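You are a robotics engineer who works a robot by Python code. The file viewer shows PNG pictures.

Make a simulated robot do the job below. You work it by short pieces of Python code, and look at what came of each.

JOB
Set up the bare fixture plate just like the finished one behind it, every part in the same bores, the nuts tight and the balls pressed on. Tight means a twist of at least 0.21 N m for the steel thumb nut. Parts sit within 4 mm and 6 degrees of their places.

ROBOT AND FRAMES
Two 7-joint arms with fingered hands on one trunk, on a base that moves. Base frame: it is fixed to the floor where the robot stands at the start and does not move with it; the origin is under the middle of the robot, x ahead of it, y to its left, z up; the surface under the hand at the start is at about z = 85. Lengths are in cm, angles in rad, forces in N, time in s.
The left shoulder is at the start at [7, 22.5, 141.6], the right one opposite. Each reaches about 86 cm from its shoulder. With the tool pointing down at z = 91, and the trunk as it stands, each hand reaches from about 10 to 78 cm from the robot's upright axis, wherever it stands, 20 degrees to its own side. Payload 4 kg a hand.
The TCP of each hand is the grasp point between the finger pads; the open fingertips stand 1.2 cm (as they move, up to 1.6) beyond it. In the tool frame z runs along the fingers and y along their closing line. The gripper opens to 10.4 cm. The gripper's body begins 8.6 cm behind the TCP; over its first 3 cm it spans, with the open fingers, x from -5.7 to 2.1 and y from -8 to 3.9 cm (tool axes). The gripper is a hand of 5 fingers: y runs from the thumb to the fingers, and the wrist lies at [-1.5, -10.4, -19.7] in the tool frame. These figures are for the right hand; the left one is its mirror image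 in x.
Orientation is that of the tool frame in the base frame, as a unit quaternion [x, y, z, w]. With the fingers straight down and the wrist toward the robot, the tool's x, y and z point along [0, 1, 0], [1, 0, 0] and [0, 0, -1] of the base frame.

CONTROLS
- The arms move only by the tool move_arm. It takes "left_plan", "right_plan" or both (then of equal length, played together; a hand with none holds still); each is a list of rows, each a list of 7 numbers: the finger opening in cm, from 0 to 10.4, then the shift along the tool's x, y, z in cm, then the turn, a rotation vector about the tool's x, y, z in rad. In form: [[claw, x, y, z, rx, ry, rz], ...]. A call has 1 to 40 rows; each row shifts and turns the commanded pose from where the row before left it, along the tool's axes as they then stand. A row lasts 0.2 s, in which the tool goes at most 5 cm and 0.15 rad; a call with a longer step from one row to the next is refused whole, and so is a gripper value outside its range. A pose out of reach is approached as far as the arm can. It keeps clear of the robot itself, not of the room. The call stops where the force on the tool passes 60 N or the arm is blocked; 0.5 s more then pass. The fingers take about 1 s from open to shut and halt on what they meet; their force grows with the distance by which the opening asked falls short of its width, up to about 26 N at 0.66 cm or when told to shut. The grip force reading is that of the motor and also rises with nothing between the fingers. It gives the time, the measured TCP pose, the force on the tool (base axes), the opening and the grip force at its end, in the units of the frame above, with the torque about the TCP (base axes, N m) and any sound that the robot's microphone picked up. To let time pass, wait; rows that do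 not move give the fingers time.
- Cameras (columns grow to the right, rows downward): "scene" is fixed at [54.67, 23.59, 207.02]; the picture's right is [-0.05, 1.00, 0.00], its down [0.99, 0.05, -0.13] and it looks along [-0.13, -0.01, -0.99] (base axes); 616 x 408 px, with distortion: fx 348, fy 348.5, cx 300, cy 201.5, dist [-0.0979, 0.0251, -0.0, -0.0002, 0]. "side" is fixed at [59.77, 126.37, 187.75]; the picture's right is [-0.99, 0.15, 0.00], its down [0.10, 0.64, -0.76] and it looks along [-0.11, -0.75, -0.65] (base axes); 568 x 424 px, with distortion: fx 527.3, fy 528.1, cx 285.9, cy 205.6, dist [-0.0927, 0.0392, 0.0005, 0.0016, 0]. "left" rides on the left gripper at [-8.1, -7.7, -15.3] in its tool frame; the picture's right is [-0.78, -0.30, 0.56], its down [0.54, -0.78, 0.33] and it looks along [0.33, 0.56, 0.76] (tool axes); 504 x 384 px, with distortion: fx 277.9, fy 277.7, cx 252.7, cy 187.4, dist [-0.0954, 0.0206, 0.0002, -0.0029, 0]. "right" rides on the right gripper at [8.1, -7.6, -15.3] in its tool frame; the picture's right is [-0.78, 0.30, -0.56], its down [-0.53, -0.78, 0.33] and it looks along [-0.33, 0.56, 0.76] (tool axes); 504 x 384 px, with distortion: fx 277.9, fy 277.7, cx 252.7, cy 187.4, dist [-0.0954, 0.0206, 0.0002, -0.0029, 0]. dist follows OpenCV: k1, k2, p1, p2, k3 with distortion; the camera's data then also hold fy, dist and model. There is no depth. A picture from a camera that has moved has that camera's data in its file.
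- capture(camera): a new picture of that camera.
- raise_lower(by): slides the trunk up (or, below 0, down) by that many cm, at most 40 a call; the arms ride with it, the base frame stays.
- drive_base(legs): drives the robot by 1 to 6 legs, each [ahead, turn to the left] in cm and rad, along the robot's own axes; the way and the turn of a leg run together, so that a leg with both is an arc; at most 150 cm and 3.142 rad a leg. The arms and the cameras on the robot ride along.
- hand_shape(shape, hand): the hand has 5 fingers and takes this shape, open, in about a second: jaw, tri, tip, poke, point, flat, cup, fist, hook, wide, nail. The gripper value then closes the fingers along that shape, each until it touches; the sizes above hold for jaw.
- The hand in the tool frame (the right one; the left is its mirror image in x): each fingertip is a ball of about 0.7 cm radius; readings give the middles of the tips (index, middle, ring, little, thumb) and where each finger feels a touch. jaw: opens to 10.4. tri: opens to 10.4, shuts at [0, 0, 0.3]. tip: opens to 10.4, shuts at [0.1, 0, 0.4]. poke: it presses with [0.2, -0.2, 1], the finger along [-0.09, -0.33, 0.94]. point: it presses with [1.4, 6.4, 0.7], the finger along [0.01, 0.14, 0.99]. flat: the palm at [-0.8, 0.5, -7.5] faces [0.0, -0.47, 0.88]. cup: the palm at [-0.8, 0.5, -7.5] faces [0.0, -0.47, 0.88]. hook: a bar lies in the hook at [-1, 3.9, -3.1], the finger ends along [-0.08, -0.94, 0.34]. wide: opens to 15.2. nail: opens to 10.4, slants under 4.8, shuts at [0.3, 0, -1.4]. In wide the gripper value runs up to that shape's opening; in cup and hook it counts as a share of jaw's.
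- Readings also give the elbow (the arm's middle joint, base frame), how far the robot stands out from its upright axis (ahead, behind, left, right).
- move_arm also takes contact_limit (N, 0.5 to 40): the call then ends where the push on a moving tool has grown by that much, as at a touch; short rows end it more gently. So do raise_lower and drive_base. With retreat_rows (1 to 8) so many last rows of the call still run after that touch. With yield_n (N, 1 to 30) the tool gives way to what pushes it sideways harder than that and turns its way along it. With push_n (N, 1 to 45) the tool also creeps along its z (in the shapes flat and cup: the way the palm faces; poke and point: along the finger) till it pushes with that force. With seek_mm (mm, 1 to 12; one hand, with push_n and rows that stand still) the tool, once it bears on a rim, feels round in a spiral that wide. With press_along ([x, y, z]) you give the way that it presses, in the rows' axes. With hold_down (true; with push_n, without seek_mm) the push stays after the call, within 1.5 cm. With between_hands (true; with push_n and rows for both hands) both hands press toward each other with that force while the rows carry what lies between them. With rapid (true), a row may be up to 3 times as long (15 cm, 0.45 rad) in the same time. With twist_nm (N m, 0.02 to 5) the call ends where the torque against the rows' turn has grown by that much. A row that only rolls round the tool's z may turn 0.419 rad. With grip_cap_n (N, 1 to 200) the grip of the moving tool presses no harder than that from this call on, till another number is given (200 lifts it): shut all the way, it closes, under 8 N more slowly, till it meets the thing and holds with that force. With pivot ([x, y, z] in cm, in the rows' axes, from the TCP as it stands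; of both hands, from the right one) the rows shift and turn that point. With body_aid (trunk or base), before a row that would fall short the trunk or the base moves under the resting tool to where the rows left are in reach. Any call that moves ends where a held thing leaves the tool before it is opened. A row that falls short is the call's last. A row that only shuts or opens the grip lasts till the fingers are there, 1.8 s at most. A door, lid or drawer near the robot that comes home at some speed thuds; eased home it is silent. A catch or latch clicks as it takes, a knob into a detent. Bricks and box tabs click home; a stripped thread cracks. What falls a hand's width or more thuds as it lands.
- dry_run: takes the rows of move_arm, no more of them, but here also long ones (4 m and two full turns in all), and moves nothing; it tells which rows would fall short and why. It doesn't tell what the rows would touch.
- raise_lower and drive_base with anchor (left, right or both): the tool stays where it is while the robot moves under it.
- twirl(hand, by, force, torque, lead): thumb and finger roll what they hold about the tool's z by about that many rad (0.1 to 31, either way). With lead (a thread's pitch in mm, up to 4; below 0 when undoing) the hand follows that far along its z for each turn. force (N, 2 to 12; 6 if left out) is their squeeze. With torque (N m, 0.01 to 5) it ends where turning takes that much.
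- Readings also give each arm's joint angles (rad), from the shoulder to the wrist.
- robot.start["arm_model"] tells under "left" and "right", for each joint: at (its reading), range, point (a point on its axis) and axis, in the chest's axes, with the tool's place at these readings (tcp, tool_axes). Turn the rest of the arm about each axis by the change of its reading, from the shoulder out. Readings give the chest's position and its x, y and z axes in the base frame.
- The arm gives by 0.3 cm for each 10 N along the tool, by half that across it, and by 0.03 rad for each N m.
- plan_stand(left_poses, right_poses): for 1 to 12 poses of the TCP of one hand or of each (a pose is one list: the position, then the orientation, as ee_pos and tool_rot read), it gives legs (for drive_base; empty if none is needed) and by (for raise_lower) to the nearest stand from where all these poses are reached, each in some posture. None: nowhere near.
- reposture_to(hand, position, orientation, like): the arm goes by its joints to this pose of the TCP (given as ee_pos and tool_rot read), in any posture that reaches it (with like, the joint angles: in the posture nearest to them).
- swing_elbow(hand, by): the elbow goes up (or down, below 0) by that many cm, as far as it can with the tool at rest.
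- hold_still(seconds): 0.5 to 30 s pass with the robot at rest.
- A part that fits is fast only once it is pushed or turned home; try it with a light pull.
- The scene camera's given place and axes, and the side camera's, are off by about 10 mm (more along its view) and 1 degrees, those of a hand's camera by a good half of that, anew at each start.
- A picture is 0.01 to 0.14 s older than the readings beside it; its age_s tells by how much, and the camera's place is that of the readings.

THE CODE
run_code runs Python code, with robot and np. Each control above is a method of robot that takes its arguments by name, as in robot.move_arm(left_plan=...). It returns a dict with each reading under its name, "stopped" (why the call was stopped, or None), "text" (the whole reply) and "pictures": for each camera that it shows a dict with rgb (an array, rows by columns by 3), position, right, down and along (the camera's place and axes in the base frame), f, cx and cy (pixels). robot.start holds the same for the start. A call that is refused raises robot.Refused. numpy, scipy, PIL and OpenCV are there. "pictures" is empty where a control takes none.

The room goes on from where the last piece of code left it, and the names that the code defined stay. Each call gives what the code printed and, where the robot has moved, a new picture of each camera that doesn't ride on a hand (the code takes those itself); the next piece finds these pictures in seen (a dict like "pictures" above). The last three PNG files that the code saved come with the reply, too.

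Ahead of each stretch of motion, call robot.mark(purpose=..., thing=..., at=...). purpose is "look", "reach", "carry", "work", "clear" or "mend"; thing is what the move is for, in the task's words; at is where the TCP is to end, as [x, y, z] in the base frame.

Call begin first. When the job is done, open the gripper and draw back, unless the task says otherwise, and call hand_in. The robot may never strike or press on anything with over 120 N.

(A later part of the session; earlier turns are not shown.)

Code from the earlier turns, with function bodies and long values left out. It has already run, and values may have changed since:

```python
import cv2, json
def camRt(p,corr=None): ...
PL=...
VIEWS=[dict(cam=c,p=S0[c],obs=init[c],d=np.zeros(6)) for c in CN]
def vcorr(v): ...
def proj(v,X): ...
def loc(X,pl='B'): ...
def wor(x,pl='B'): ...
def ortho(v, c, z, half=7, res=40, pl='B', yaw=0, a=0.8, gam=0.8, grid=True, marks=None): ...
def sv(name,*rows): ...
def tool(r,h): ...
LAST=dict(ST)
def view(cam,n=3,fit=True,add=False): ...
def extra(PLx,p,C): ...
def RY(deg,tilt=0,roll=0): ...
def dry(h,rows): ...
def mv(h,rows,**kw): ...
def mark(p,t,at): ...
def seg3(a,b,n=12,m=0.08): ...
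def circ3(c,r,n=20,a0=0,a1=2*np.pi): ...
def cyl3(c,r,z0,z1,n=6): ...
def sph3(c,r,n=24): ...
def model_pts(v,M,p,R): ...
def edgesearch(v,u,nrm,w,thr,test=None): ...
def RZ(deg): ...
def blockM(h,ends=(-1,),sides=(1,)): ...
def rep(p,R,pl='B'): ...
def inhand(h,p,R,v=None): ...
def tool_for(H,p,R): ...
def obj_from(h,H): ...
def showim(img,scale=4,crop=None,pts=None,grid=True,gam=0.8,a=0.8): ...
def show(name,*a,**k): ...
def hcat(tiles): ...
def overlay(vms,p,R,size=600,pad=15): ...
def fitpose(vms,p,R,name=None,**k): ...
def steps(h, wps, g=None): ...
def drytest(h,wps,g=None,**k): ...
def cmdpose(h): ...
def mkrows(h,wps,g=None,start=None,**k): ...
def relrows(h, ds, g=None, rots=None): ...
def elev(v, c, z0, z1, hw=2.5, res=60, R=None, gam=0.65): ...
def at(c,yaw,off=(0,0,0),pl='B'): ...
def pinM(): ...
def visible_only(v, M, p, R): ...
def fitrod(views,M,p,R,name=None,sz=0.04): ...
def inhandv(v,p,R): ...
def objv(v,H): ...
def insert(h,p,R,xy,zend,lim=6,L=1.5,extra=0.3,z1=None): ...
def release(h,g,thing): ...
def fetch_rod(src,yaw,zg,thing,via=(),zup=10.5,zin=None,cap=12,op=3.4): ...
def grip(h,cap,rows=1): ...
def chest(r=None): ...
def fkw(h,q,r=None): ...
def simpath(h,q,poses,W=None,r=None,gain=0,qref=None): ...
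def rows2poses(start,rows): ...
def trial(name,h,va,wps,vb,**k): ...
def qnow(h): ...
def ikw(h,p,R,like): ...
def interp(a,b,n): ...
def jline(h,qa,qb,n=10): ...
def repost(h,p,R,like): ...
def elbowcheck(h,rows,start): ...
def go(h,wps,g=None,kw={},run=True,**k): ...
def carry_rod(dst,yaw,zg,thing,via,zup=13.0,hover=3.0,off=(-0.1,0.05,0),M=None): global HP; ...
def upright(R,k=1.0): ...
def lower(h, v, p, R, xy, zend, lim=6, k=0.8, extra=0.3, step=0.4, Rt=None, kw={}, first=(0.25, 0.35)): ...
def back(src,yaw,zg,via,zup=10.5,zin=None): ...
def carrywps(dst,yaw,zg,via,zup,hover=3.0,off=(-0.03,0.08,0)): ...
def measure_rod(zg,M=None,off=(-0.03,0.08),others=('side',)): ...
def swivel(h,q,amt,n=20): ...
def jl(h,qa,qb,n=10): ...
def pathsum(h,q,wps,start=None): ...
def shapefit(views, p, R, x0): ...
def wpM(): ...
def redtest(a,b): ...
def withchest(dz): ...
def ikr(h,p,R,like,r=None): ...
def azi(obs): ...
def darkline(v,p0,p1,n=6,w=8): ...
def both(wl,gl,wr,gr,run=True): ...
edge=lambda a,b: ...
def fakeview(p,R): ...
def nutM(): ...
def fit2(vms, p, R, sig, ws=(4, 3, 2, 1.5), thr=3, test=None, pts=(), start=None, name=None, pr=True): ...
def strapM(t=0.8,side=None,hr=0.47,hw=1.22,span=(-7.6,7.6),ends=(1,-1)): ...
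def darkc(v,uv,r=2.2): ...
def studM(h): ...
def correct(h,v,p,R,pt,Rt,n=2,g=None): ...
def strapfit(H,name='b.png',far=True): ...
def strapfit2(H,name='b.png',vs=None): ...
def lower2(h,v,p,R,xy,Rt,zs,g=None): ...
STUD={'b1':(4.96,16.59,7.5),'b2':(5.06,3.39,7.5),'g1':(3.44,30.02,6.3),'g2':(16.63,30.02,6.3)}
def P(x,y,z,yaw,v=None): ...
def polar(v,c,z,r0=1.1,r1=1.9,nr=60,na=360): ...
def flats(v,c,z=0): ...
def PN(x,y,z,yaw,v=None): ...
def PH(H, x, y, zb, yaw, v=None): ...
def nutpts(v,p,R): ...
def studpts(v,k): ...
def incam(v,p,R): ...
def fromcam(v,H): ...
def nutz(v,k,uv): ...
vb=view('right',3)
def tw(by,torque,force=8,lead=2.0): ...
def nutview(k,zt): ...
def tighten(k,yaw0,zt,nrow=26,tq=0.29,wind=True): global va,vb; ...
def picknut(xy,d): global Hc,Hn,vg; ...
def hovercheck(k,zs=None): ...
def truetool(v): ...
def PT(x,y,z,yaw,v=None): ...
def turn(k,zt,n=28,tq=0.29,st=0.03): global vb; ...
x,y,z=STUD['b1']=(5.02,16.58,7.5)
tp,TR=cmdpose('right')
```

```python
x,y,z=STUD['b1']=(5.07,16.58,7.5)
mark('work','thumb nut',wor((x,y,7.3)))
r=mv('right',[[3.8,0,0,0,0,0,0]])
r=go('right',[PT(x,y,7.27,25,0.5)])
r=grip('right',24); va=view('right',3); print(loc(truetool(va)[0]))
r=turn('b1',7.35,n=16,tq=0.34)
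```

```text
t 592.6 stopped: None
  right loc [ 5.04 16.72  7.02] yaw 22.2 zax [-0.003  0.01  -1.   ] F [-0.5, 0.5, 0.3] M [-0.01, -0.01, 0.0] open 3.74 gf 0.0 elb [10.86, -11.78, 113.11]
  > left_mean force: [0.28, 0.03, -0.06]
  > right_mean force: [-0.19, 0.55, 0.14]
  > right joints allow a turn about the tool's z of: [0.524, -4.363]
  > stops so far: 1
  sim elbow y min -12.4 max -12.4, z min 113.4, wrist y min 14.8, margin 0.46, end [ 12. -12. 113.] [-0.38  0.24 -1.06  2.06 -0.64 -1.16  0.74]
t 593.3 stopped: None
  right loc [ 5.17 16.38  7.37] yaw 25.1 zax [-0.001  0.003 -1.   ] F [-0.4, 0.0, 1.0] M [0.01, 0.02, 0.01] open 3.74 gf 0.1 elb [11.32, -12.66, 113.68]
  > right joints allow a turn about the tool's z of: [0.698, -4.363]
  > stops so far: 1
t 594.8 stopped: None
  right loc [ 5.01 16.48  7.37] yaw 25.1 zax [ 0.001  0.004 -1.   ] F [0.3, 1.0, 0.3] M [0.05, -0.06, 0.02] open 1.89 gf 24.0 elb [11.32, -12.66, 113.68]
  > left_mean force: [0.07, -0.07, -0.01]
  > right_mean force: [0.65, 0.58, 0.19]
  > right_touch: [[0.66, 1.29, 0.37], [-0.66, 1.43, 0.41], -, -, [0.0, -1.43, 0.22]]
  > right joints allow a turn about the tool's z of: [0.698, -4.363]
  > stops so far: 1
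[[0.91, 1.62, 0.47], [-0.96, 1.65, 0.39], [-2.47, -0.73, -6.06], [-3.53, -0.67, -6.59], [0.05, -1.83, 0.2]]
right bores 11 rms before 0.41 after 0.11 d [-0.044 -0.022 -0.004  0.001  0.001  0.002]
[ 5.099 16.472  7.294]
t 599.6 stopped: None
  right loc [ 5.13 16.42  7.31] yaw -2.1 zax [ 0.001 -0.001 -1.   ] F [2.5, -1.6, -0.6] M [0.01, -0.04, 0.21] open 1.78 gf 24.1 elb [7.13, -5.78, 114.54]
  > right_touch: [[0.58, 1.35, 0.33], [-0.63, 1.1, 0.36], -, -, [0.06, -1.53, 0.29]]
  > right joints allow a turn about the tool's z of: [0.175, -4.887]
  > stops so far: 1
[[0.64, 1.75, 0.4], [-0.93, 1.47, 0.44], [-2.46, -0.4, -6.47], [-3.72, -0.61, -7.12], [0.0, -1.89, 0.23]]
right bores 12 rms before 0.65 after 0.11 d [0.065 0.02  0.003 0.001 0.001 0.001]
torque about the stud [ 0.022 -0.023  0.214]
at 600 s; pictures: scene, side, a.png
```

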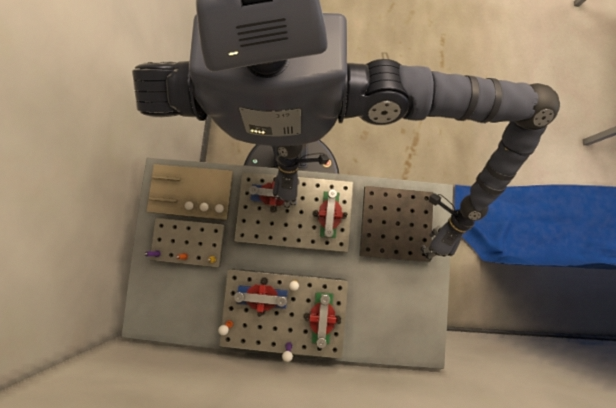

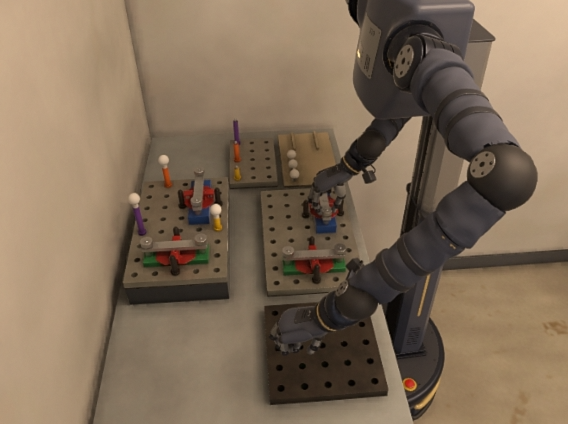

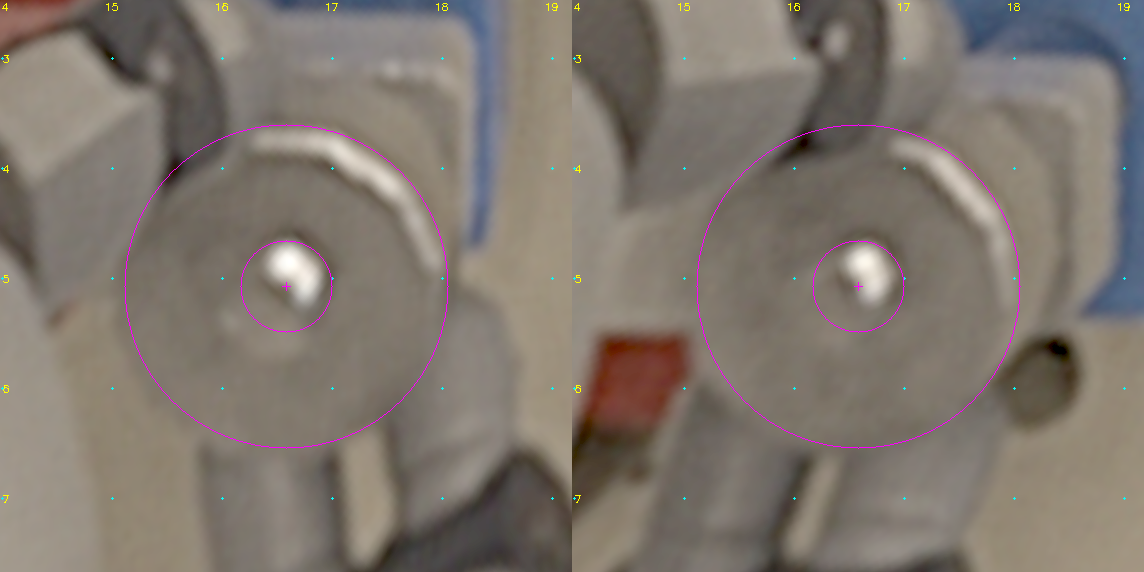

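```python
print(robot.dry_run(right_plan=[[0,0,0,0,0,0,0.025]]*9)['text'].split('\n')[0])
va=vb
r=turn('b1',7.35,n=8,tq=0.13,st=0.025)
```

```text
every row is in reach
t 601.7 stopped: None
  right loc [ 5.13 16.4   7.3 ] yaw -13.3 zax [ 0.002  0.001 -1.   ] F [0.4, -0.6, -0.3] M [-0.02, -0.04, 0.22] open 1.72 gf 23.9 elb [8.15, -4.21, 114.23]
  > right_touch: [[0.68, 1.2, 0.41], [-0.58, 1.07, 0.3], -, -, [-0.12, -1.35, 0.27]]
  > right joints allow a turn about the tool's z of: [0.175, -5.061]
  > stops so far: 1
[[0.82, 1.52, 0.4], [-0.74, 1.45, 0.4], [-2.46, -0.4, -6.47], [-3.72, -0.61, -7.12], [-0.21, -1.88, 0.25]]
right bores 13 rms before 1.12 after 0.14 d [ 0.033 -0.119  0.007  0.     0.001  0.   ]
torque about the stud [-0.016 -0.037  0.221]
at 602 s; pictures: scene, side, a.png
```

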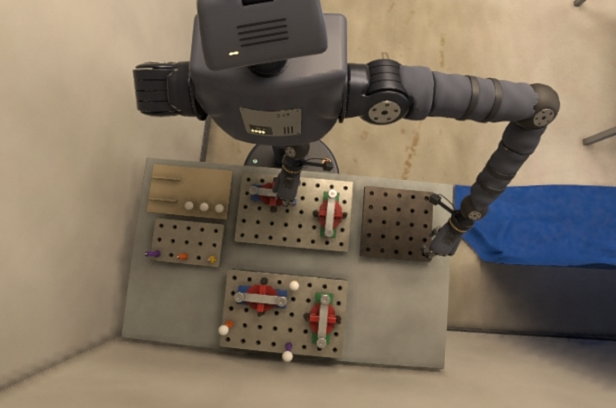

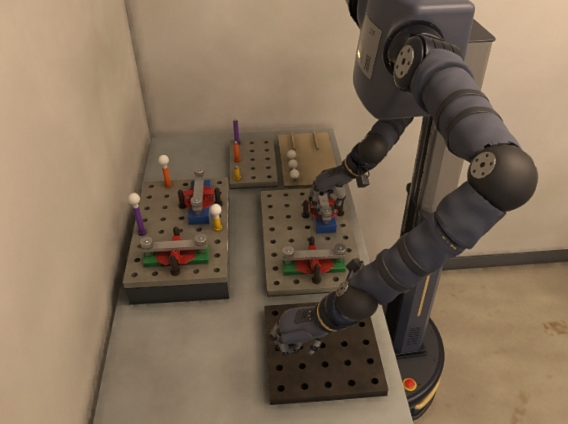

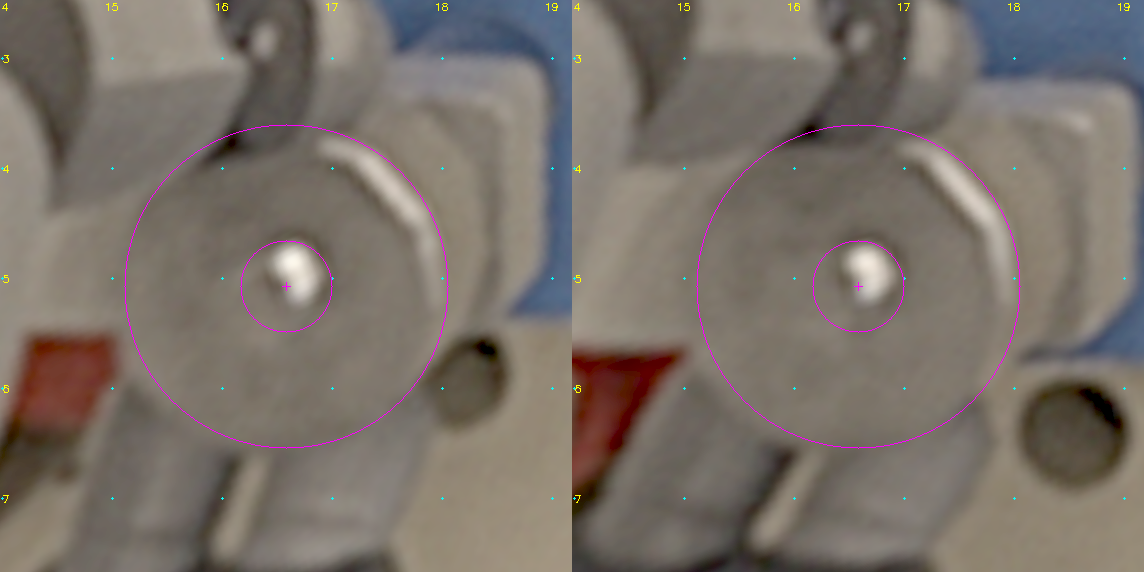

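```python
for n in (8,12,16,20):
    print(n,robot.dry_run(right_plan=[[0,0,0,0,0,0,0.025]]*n)['text'].split('\n')[0][:200])
print(LAST['right_joint angles'])
def ang(v,k,zt):
    x,y,z=STUD[k]; im,rr=polar(v,(x,y),zt,0.9,1.8,45)
    return cv2.resize(np.clip((im/255.)**0.6*255*1.2,0,255).astype(np.uint8),None,fx=4,fy=4,interpolation=cv2.INTER_CUBIC)
sv('a.png',ang(va,'b1',7.35),ang(vb,'b1',7.35))
```

```text
8 every row is in reach
12 every row is in reach
16 every row is in reach
20 every row is in reach
[-0.499, -0.007, -1.021, 1.902, -1.042, -1.414, 1.269]
at 602 s; pictures: scene, side, a.png
```

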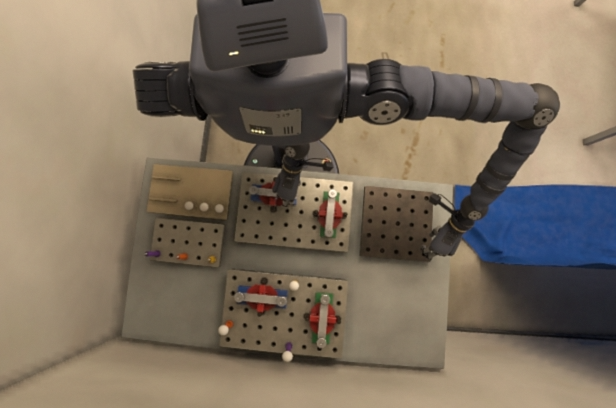

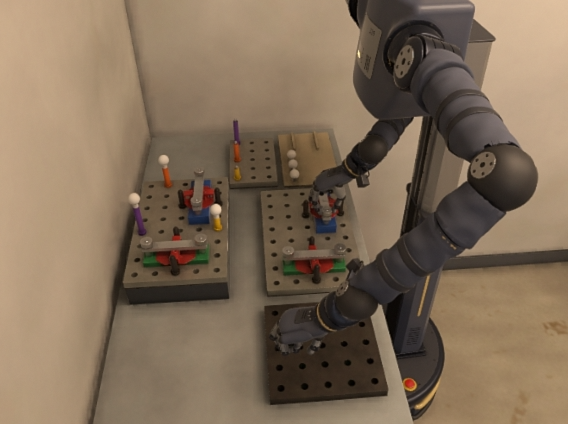

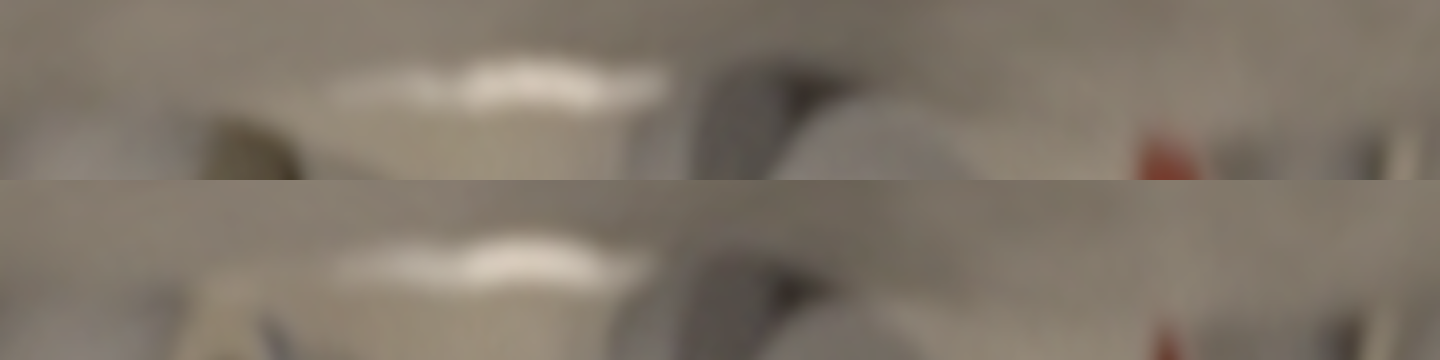

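```python
va=vb
x,y,z=STUD['b1']
r=mv('right',[[0,0,0,0,0,0,0.03]]*14,twist_nm=0.1,grip_cap_n=200); print(r['right_fingertips'])
vb=view('right',3); tp=truetool(vb)[0]; c=wor((x,y,6.9))
print('torque about the stud',(np.array(r['right_moment'])+np.cross((tp-c)/100,r['right_ft_force'])).round(3))
sv('a.png',[ortho(w,(x,y),7.35,half=2.6,res=110,gam=0.5,a=1.5,marks=[(x,y,1.48),(x,y,0.42)]) for w in (va,vb)])
sv('b.png',ang(va,'b1',7.35),ang(vb,'b1',7.35))
```

```text
t 603.6 stopped: stopped in row 6 (right hand): the torque grew by the amount asked; the commanded pose is now the measured one
  right loc [ 5.1  16.37  7.28] yaw -21.5 zax [ 0.003 -0.001 -1.   ] F [-1.2, -1.0, -0.3] M [0.02, -0.02, 0.3] open 1.65 gf 25.9 elb [10.43, -4.3, 113.03]
  > right_touch: [[0.55, 1.31, 0.41], [-0.78, 1.02, 0.43], -, -, [-0.14, -1.4, 0.2]]
  > right joints allow a turn about the tool's z of: [0.175, -4.887]
  > stops so far: 1
  > stopped in row 6 (right hand): the torque grew by the amount asked; the commanded pose is now the measured one
[[0.82, 1.52, 0.4], [-0.94, 1.4, 0.42], [-2.46, -0.4, -6.47], [-3.72, -0.61, -7.12], [-0.32, -1.77, 0.2]]
right bores 14 rms before 0.30 after 0.10 d [-0.013 -0.041 -0.023 -0.002  0.001  0.001]
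torque about the stud [ 0.025 -0.025  0.297]
at 604 s; pictures: scene, side, a.png, b.png
```

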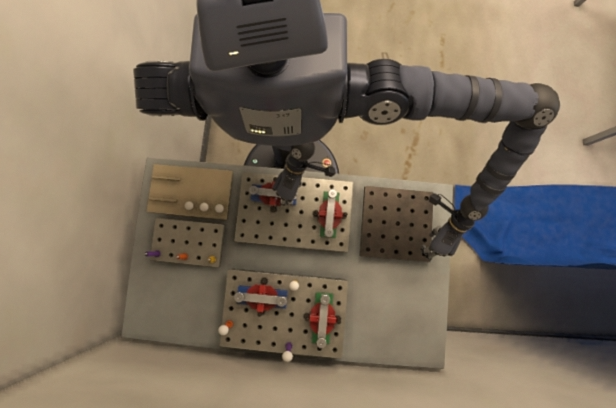

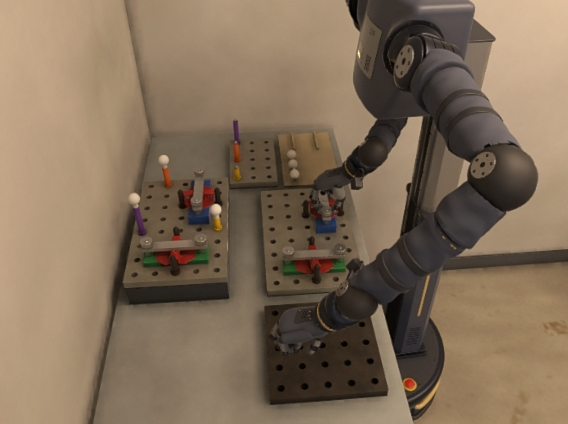

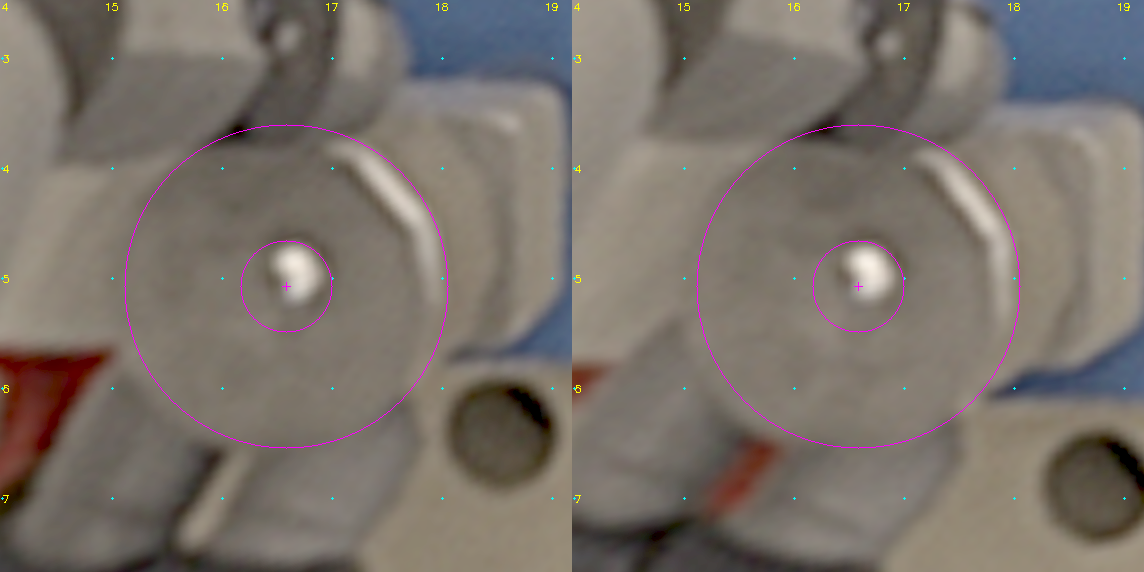

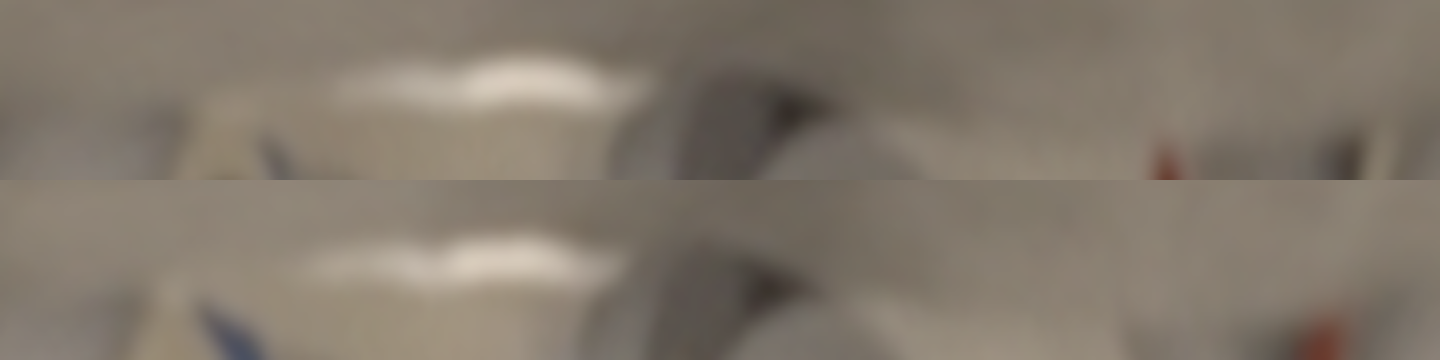

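```python
r=release('right',4.0,'thumb nut')
x,y,z=STUD['g1']=(3.52,30.08,6.3); tp,TR=cmdpose('right')
mark('mend','thumb nut',wor((x,y,6.1)))
r=go('right',[(tp+[0,0,2.2],TR,1.2),PT(4.6,20,9.6,30,2.5),PT(x,y-1.0,9.0,92,3),PT(x,y,7.9,98,1.2),PT(x,y,6.05,98,0.8)])
v=nutview('g1',6.15)
```

```text
t 605.1 stopped: None
  right loc [ 5.09 16.41  7.27] yaw -22.2 zax [-0.001  0.002 -1.   ] F [-0.3, 0.4, -0.7] M [0.0, -0.03, 0.0] open 4.07 gf 0.1 elb [10.1, -3.72, 113.3]
  > left_mean force: [-0.1, 0.06, -0.06]
  > right_mean force: [-0.07, -0.4, -0.07]
  > right joints allow a turn about the tool's z of: [0.175, -4.887]
  > stops so far: 1
  sim elbow y min -11.9 max -3.8, z min 111.4, wrist y min 17.5, margin 0.39, end [ 35.  -8. 113.] [ 0.38  0.11 -1.5   1.71  0.48 -0.98 -0.15]
t 609.8 stopped: None
  right loc [ 3.61 29.97  6.2 ] yaw 98.0 zax [ 0.    -0.002 -1.   ] F [-0.6, -0.4, 0.2] M [-0.01, 0.03, 0.01] open 4.08 gf 0.1 elb [34.88, -7.64, 113.07]
  > right joints allow a turn about the tool's z of: [1.222, -1.222]
  > stops so far: 1
right bores 10 rms before 0.88 after 0.05 d [ 0.043  0.002 -0.085  0.     0.003  0.   ]
tool [ 3.596 30.137  6.193] cmd [ 3.617 30.14   6.014]
at 610 s; pictures: scene, side, a.png
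```

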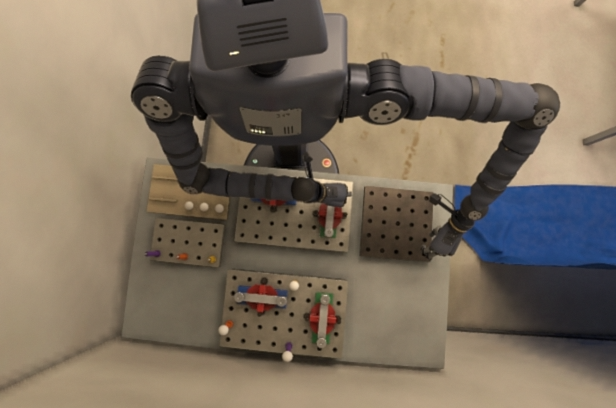

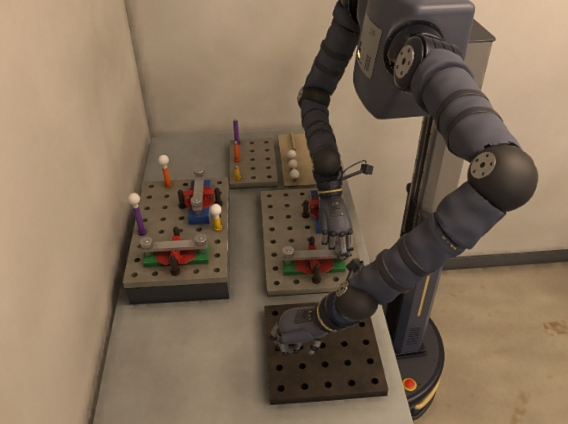

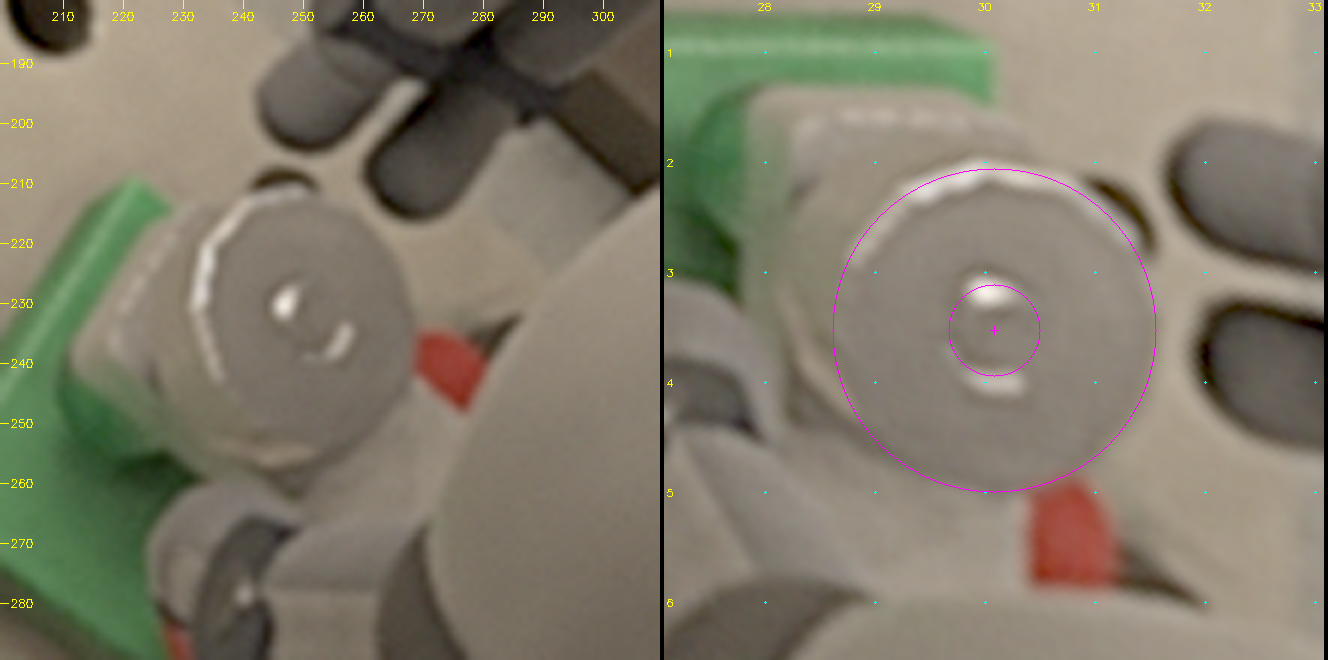

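```python
x,y,z=STUD['g1']=(3.47,30.05,6.3)
mark('work','thumb nut',wor((x,y,6.0)))
r=mv('right',relrows('right',[(-0.05,-0.03,-0.18)])+[[0,0,0,0,0,0,0]],grip_cap_n=200); va=view('right',3); print(loc(truetool(va)[0]))
r=turn('g1',6.15,n=26,tq=0.32)
sv('b.png',ang(va,'g1',6.15),ang(vb,'g1',6.15))
```

```text
t 611.5 stopped: None
  right loc [ 3.56 30.05  5.9 ] yaw 98.0 zax [ 0.    -0.002 -1.   ] F [0.6, 0.9, 0.8] M [0.01, 0.04, 0.03] open 1.95 gf 18.6 elb [35.05, -7.66, 113.34]
  > right_touch: [[0.64, 1.27, 0.42], [-0.68, 1.2, 0.29], -, -, [0.1, -1.42, 0.3]]
  > right joints allow a turn about the tool's z of: [1.222, -1.222]
  > stops so far: 1
right bores 13 rms before 0.33 after 0.07 d [-0.004  0.03  -0.026 -0.     0.     0.   ]
[ 3.64  30.07   5.932]
t 618.4 stopped: stopped in row 19 (right hand): the torque grew by the amount asked; the commanded pose is now the measured one
  right loc [ 3.58 30.02  5.87] yaw 70.1 zax [-0.003 -0.004 -1.   ] F [2.0, -1.2, 1.4] M [0.02, 0.06, 0.29] open 1.73 gf 26.2 elb [26.25, -7.01, 111.18]
  > right_touch: [[0.85, 1.14, 0.4], [-0.77, 1.15, 0.3], -, -, [0.15, -1.46, 0.29]]
  > right joints allow a turn about the tool's z of: [0.698, -1.745]
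  > stops so far: 1
  > stopped in row 19 (right hand): the torque grew by the amount asked; the commanded pose is now the measured one
[[1.06, 1.62, 0.36], [-1.1, 1.5, 0.3], [-2.43, -0.49, -6.54], [-3.74, -0.51, -6.97], [-0.06, -1.94, 0.34]]
right bores 22 rms before 0.75 after 0.06 d [-0.091 -0.007 -0.001  0.002  0.    -0.001]
torque about the stud [0.025 0.067 0.288]
at 618 s; pictures: scene, side, a.png, b.png
```

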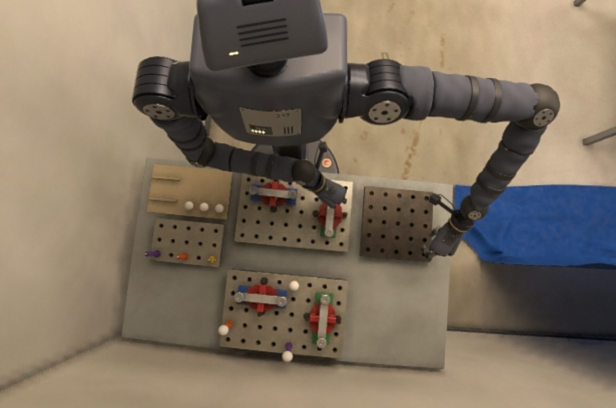

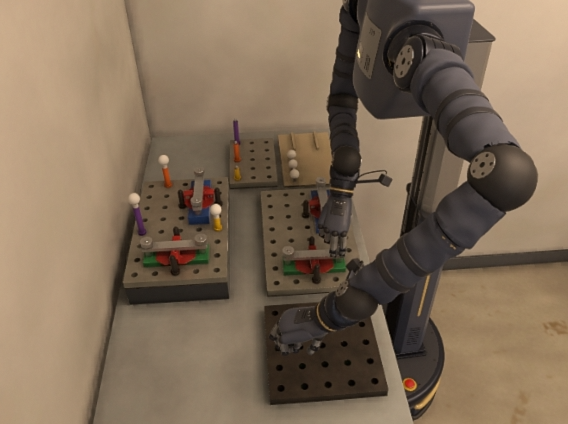

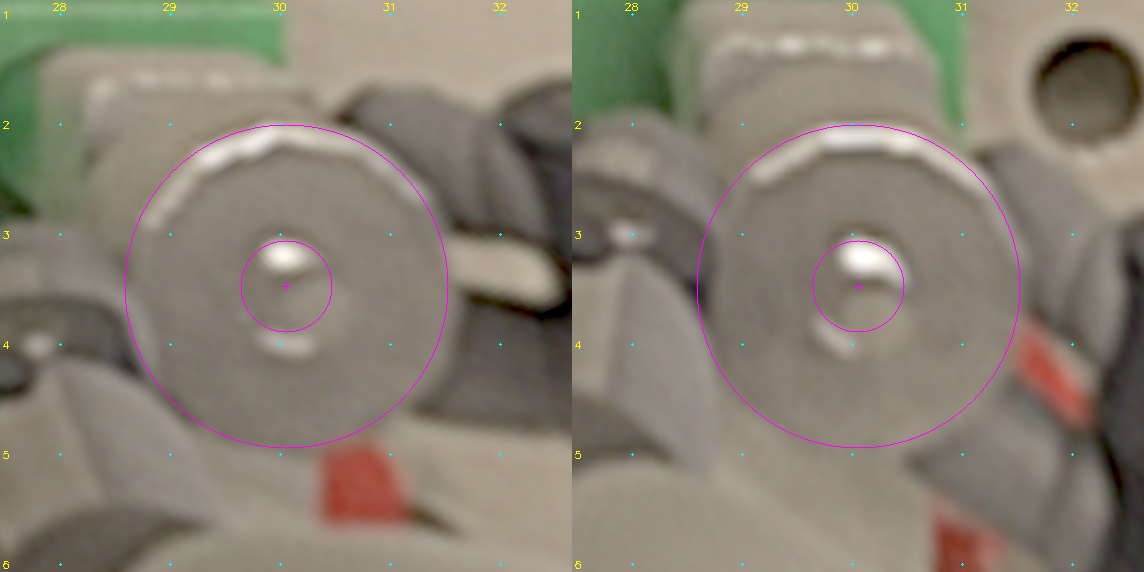

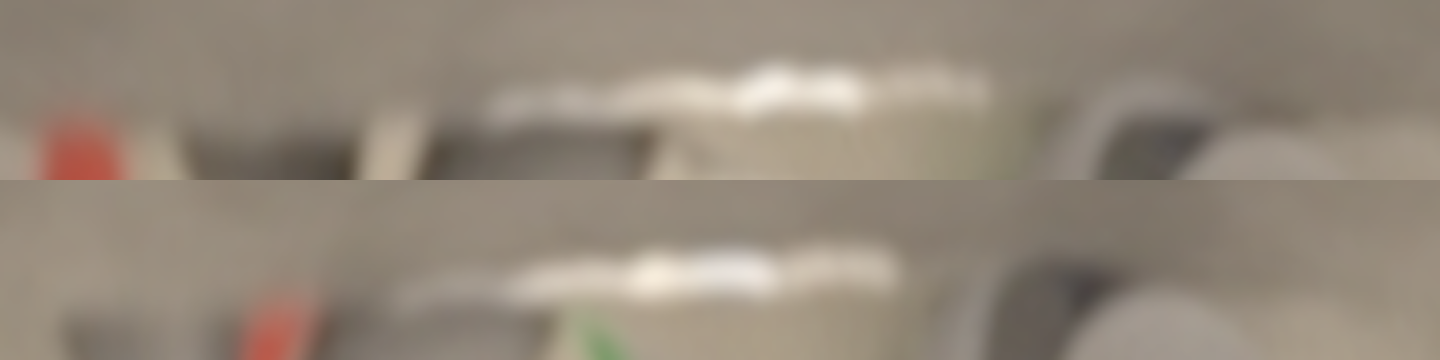

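```python
print({k:np.round(PL[k],3) for k in PL}); print([loc(wor((10,y,0),'R')).round(2) for y in (0,10,20)])
BALL={'A':(11.41,-8.98),'B':(11.4,-14.46),'C':(11.4,-19.9)}
q=qnow('right')
q=pathsum('right',q,[P(3.5,30,8.6,70),P(8,20,9.8,45),P(11,2,9.6,0),P(11.4,-9,5,-15),P(11.4,-9,1.6,-15)])
q=pathsum('right',q,[P(11.4,-9,5,-15),P(24,-9.5,9,-15),P(29.5,-9.5,9,-15),P(29.5,-9.5,7.2,-15)])
q=pathsum('right',q,[P(29.5,-9.5,10,-15),P(22,-2,10,0),P(16,18,10,30),P(11,21.3,10,40),P(0,20.5,9.8,55),P(0,20,7.2,55)])
print('purple')
q=pathsum('right',q,[P(0,20,10,55),P(10,16,10,20),P(11.4,0,9.5,-20),P(11.4,-14.5,5,-35),P(11.4,-14.5,1.6,-35)])
q=pathsum('right',q,[P(11.4,-14.5,7,-35),P(22,-26,14,-35),P(29.5,-29.5,14,-35),P(29.5,-29.5,12.3,-35)])
q=pathsum('right',q,[P(29.5,-29.5,15,-35),P(24,-27,15,-30),P(22,0,15,-10),P(20,20,15,20),P(20,20,12.3,20)])
print('orange')
q=pathsum('right',q,[P(20,20,15.5,20),P(18,10,14,0),P(13,-10,8,-35),P(11.4,-19.9,5,-40),P(11.4,-19.9,1.6,-40)])
q=pathsum('right',q,[P(11.4,-19.9,6,-40),P(24,-19.5,11.5,-30),P(29.5,-19.5,11.5,-30),P(29.5,-19.5,9.7,-30)])
q=pathsum('right',q,[P(29.5,-19.5,12.5,-30),P(15,0,12.5,-10),P(15,0,9.7,-10)])
```

```text
{'B': array([29.715,  3.888, 87.186, -0.055]), 'F': array([64.163,  2.006, 93.179, -0.055]), 'L': array([33.144, 48.284, 87.182, -0.055]), 'R': array([ 47.562, -26.626,  87.186,  -0.055])}
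[array([ 29.49, -29.49,   0.  ]), array([ 29.49, -19.49,   0.  ]), array([29.49, -9.49,  0.  ])]
   elbow y -25.9..-7.0 zmin 111.0 margin 0.23 end [ 11. -25. 120.] [-0.53  0.66 -0.64  2.07 -0.55 -1.08  1.44]
   elbow y -26.4..-24.1 zmin 116.2 margin 0.32 end [ 24. -24. 116.] [-0.04  0.61 -0.56  1.95 -0.08 -1.23  1.1 ]
   elbow y -24.6..-12.5 zmin 111.5 margin 0.34 end [ 21. -16. 112.] [-0.06  0.37 -1.41  2.06 -0.34 -1.14  0.59]
purple
   elbow y -26.5..-14.0 zmin 112.0 margin 0.26 end [ 11. -26. 121.] [-0.54  0.68 -0.57  2.06 -0.5  -1.24  1.69]
   elbow y -35.6..-26.5 zmin 120.9 margin 0.23 end [ 21. -35. 127.] [-0.23  1.06 -0.26  1.96  0.25 -1.14  1.37]
   elbow y -36.5..-10.0 zmin 112.1 margin 0.18 end [ 31. -10. 112.] [ 0.22  0.18 -1.15  1.95 -0.22 -1.46  0.9 ]
orange
   elbow y -31.7..-9.9 zmin 112.0 margin 0.24 end [ 14. -31. 124.] [-0.5   0.9  -0.64  2.05 -0.38 -1.25  1.93]
   elbow y -33.6..-31.4 zmin 122.8 margin 0.29 end [ 24. -31. 123.] [-0.01  0.91 -0.58  1.99  0.08 -1.28  1.43]
   elbow y -31.9..-24.1 zmin 116.3 margin 0.18 end [ 21. -24. 116.] [-0.11  0.63 -1.01  2.25 -0.41 -1.51  1.37]
at 618 s; pictures: none, as the robot has not moved
```

```python
q=qnow('right')
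q=pathsum('right',q,[P(3.5,30,8.6,70),P(8,20,9.8,25),P(11,2,9.6,-25),P(11.4,-9,5,-40),P(11.4,-9,1.6,-40)])
q=pathsum('right',q,[P(11.4,-9,5,-40),P(24,-9.5,9,-30),P(29.5,-9.5,9,-30),P(29.5,-9.5,7.2,-30)])
q=pathsum('right',q,[P(29.5,-9.5,10,-30),P(22,-2,10,-15),P(16,18,10,15),P(11,21.3,10,25),P(0,20.5,9.8,45),P(0,20,7.2,45)])
q1=q
for yw in (-65,-80):
    print('purple',yw)
    q=pathsum('right',q1,[P(0,20,10,45),P(10,16,10,5),P(11.4,0,9.5,-35),P(11.4,-19.9,5,-65),P(11.4,-19.9,1.6,-65)])
    q=pathsum('right',q,[P(11.4,-19.9,7,-65),P(22,-27,14,yw),P(29.5,-29.5,14,yw),P(29.5,-29.5,12.3,yw)])
    q=pathsum('right',q,[P(29.5,-29.5,15,yw),P(24,-27,15,yw+5),P(22,0,15,-30),P(20,20,15,10),P(20,20,12.3,10)])
    print('orange')
    q=pathsum('right',q,[P(20,20,15.5,10),P(18,10,14,-20),P(13,-6,8,-55),P(11.4,-14.5,5,-65),P(11.4,-14.5,1.6,-65)])
    q=pathsum('right',q,[P(11.4,-14.5,6,-65),P(24,-19.5,11.5,-60),P(29.5,-19.5,11.5,-60),P(29.5,-19.5,9.7,-60)])
    q=pathsum('right',q,[P(29.5,-19.5,12.5,-60),P(15,0,12.5,-25),P(15,0,9.7,-25)])
```

```text
elbow y -18.5..-7.0 zmin 110.9 margin 0.30 end [  9. -18. 117.] [-0.54  0.41 -0.54  2.03 -0.64 -1.32  1.58]
   elbow y -19.9..-18.5 zmin 113.4 margin 0.35 end [ 22. -19. 113.] [-0.07  0.42 -0.46  1.93 -0.25 -1.39  1.17]
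   elbow y -19.1..-9.3 zmin 111.0 margin 0.36 end [ 19. -15. 112.] [-0.15  0.33 -1.38  2.04 -0.49 -1.19  0.72]
purple -65
   elbow y -20.7..-10.4 zmin 111.8 margin 0.29 end [  8. -20. 118.] [-0.58  0.46 -0.29  2.02 -0.44 -1.42  1.79]
   elbow y -25.7..-20.6 zmin 117.1 margin 0.29 end [ 22. -25. 117.] [-0.11  0.63 -0.08  1.91 -0.02 -1.6   1.41]
   elbow y -26.3..-7.7 zmin 111.5 margin 0.20 end [ 29.  -8. 112.] [ 0.17  0.11 -1.13  1.92 -0.34 -1.55  1.  ]
orange
   elbow y -21.2..-7.6 zmin 111.1 margin 0.18 end [ 12. -21. 117.] [-0.45  0.5  -0.54  2.01 -0.46 -1.59  1.94]
   elbow y -24.3..-21.2 zmin 115.5 margin 0.28 end [ 25. -23. 116.] [-0.01  0.56 -0.38  1.92 -0.13 -1.67  1.55]
   elbow y -23.3..-20.0 zmin 114.1 margin 0.23 end [ 19. -20. 114.] [-0.17  0.49 -0.94  2.21 -0.51 -1.66  1.46]
purple -80
   elbow y -20.7..-10.4 zmin 111.8 margin 0.29 end [  8. -20. 118.] [-0.58  0.46 -0.29  2.02 -0.44 -1.42  1.79]
   elbow y -22.4..-20.6 zmin 115.1 margin 0.16 end [ 24. -22. 115.] [-0.02  0.52 -0.06  1.84 -0.13 -1.77  1.52]
   elbow y -22.9..-7.8 zmin 111.5 margin 0.16 end [ 29.  -8. 112.] [ 0.18  0.12 -1.13  1.92 -0.34 -1.55  1.  ]
orange
   elbow y -21.4..-7.7 zmin 111.1 margin 0.17 end [ 12. -21. 117.] [-0.44  0.5  -0.55  2.01 -0.46 -1.6   1.94]
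   elbow y -24.4..-21.3 zmin 115.6 margin 0.27 end [ 25. -23. 116.] [-0.01  0.57 -0.39  1.92 -0.13 -1.67  1.56]
   elbow y -23.5..-20.1 zmin 114.2 margin 0.23 end [ 19. -20. 114.] [-0.17  0.49 -0.94  2.21 -0.51 -1.67  1.46]
at 618 s; pictures: none, as the robot has not moved
```

```python
OFFB=np.array((0.04,0.09,0.52))
def PB(x,y,z,yaw,v=None):
    a=at((x,y,z),yaw,OFFB); return (a[0],a[1]) if v is None else (a[0],a[1],v)
r=release('right',4.3,'thumb nut')
tp,TR=cmdpose('right'); bx,by=BALL['A']
w=[(tp+[0,0,2.6],TR,1.3),P(5,27,9.7,58,2.5),P(9.5,18,9.8,20),P(11.5,2,9.6,-25),PB(bx,by,5.0,-40,2.5),PB(bx,by,3.0,-40,1.5),PB(bx,by,1.05,-40,0.9)]
mark('reach','ball',w[-1][0])
r=go('right',w)
print(r['right_fingertips'])
v=view('right',3,add=True); tp,TR=truetool(v); print(loc(tp))
def ballM(): return sph3((0,0,0),1.5,36)
def neckM(): return circ3((0,0,-2.6),0.7,20)+cyl3((0,0),0.7,-2.5,-1.5,5)
c=wor((bx,by,1.05))
show('a.png',v['p']['rgb'],8,crop=(200,180,310,290),pts=model_pts(v,ballM()+neckM(),c,RZ(0))[0],gam=0.7)
```

```text
t 619.9 stopped: None
  right loc [ 3.55 30.05  5.87] yaw 69.6 zax [-0.003 -0.004 -1.   ] F [0.0, -0.2, 0.0] M [0.03, 0.02, 0.0] open 4.39 gf 0.0 elb [26.14, -6.85, 110.72]
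  > left_mean force: [-0.01, 0.1, -0.18]
  > right_mean force: [0.87, -0.75, 0.33]
  > right joints allow a turn about the tool's z of: [0.698, -1.745]
  > stops so far: 1
  sim elbow y min -18.6 max -6.7, z min 111.0, wrist y min 0.4, margin 0.30, end [  8. -18. 117.] [-0.55  0.41 -0.54  2.03 -0.64 -1.32  1.58]
t 625.2 stopped: None
  right loc [11.21 -9.14  1.52] yaw -39.8 zax [-0.003 -0.003 -1.   ] F [0.4, -0.1, 0.6] M [-0.04, 0.0, 0.04] open 4.39 gf 0.0 elb [8.0, -18.03, 116.85]
  > right joints allow a turn about the tool's z of: [1.222, -1.92]
  > stops so far: 1
[[0.73, 2.81, 0.39], [-0.86, 2.91, 0.34], [-2.58, -0.7, -5.5], [-3.71, -0.83, -6.23], [0.03, -2.91, 0.26]]
right bores 12 rms before 1.48 after 0.08 d [-0.028  0.126 -0.127 -0.002  0.002  0.002]
[11.157 -8.994  1.48 ]
at 625 s; pictures: scene, side, a.png
```

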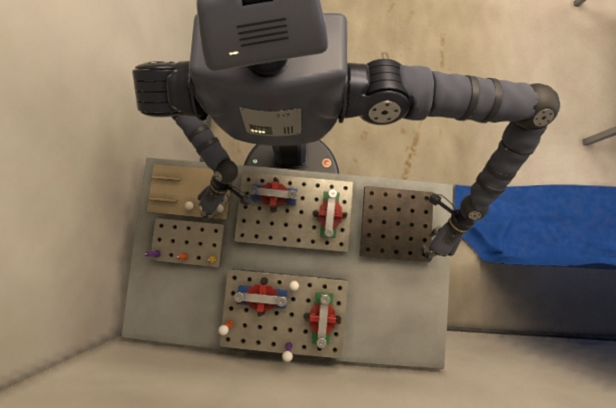

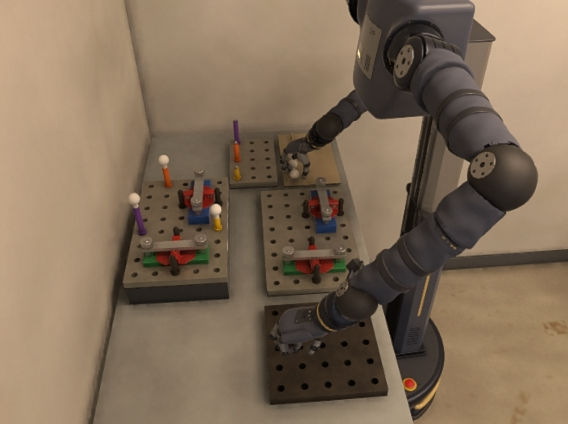

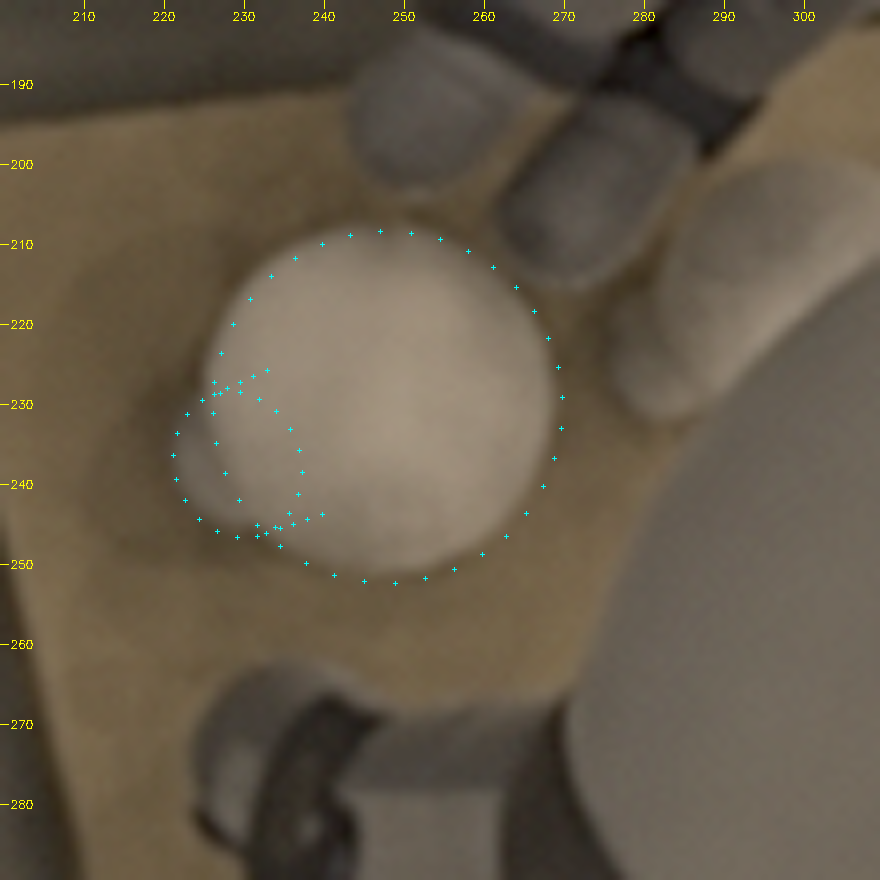

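```python
p,R=fit2([(v,ballM())],c,RZ(0),(.2,.2,.03,1e-3,1e-3,1e-3),ws=(3,2,1.5),name='a.png'); print(loc(p)); print('in hand',inhandv(v,p,R)[0])
s_=view('scene',4); d_=view('side',4)
# other views that see this ball
out=[]
for i,w in enumerate(VIEWS):
    if w['cam']=='right' and w is not v:
        C=camRt(w['p'],vcorr(w)); X=C[0].T@(p-C[1])
        if X[2]>5:
            u=proj(w,p)[0]
            if 25<u[0]<480 and 25<u[1]<360 and abs(X[0]/X[2])<1 and abs(X[1]/X[2])<0.8: out.append((i,u.round(0),X[2].round(0)))
print(out)
sv('b.png',hcat([showim(VIEWS[i]['p']['rgb'],4,crop=(u[0]-30,u[1]-30,u[0]+30,u[1]+30),pts=model_pts(VIEWS[i],ballM()[::2],p,RZ(0))[0]) for i,u,d in out[-6:]]))
```

```text
fit [ 0.09   0.05  -0.015  0.     0.     0.   ] sd [0.017 0.029 0.029 0.001 0.001 0.001] n [35] med 0.39
[11.5   -8.93   1.035]
in hand [0.272 0.222 0.443]
[(16, array([180., 331.]), np.float64(23.0)), (22, array([352., 264.]), np.float64(35.0)), (23, array([199., 110.]), np.float64(22.0)), (25, array([309., 250.]), np.float64(33.0)), (26, array([321., 248.]), np.float64(31.0))]
at 625 s; pictures: a.png, b.png
```

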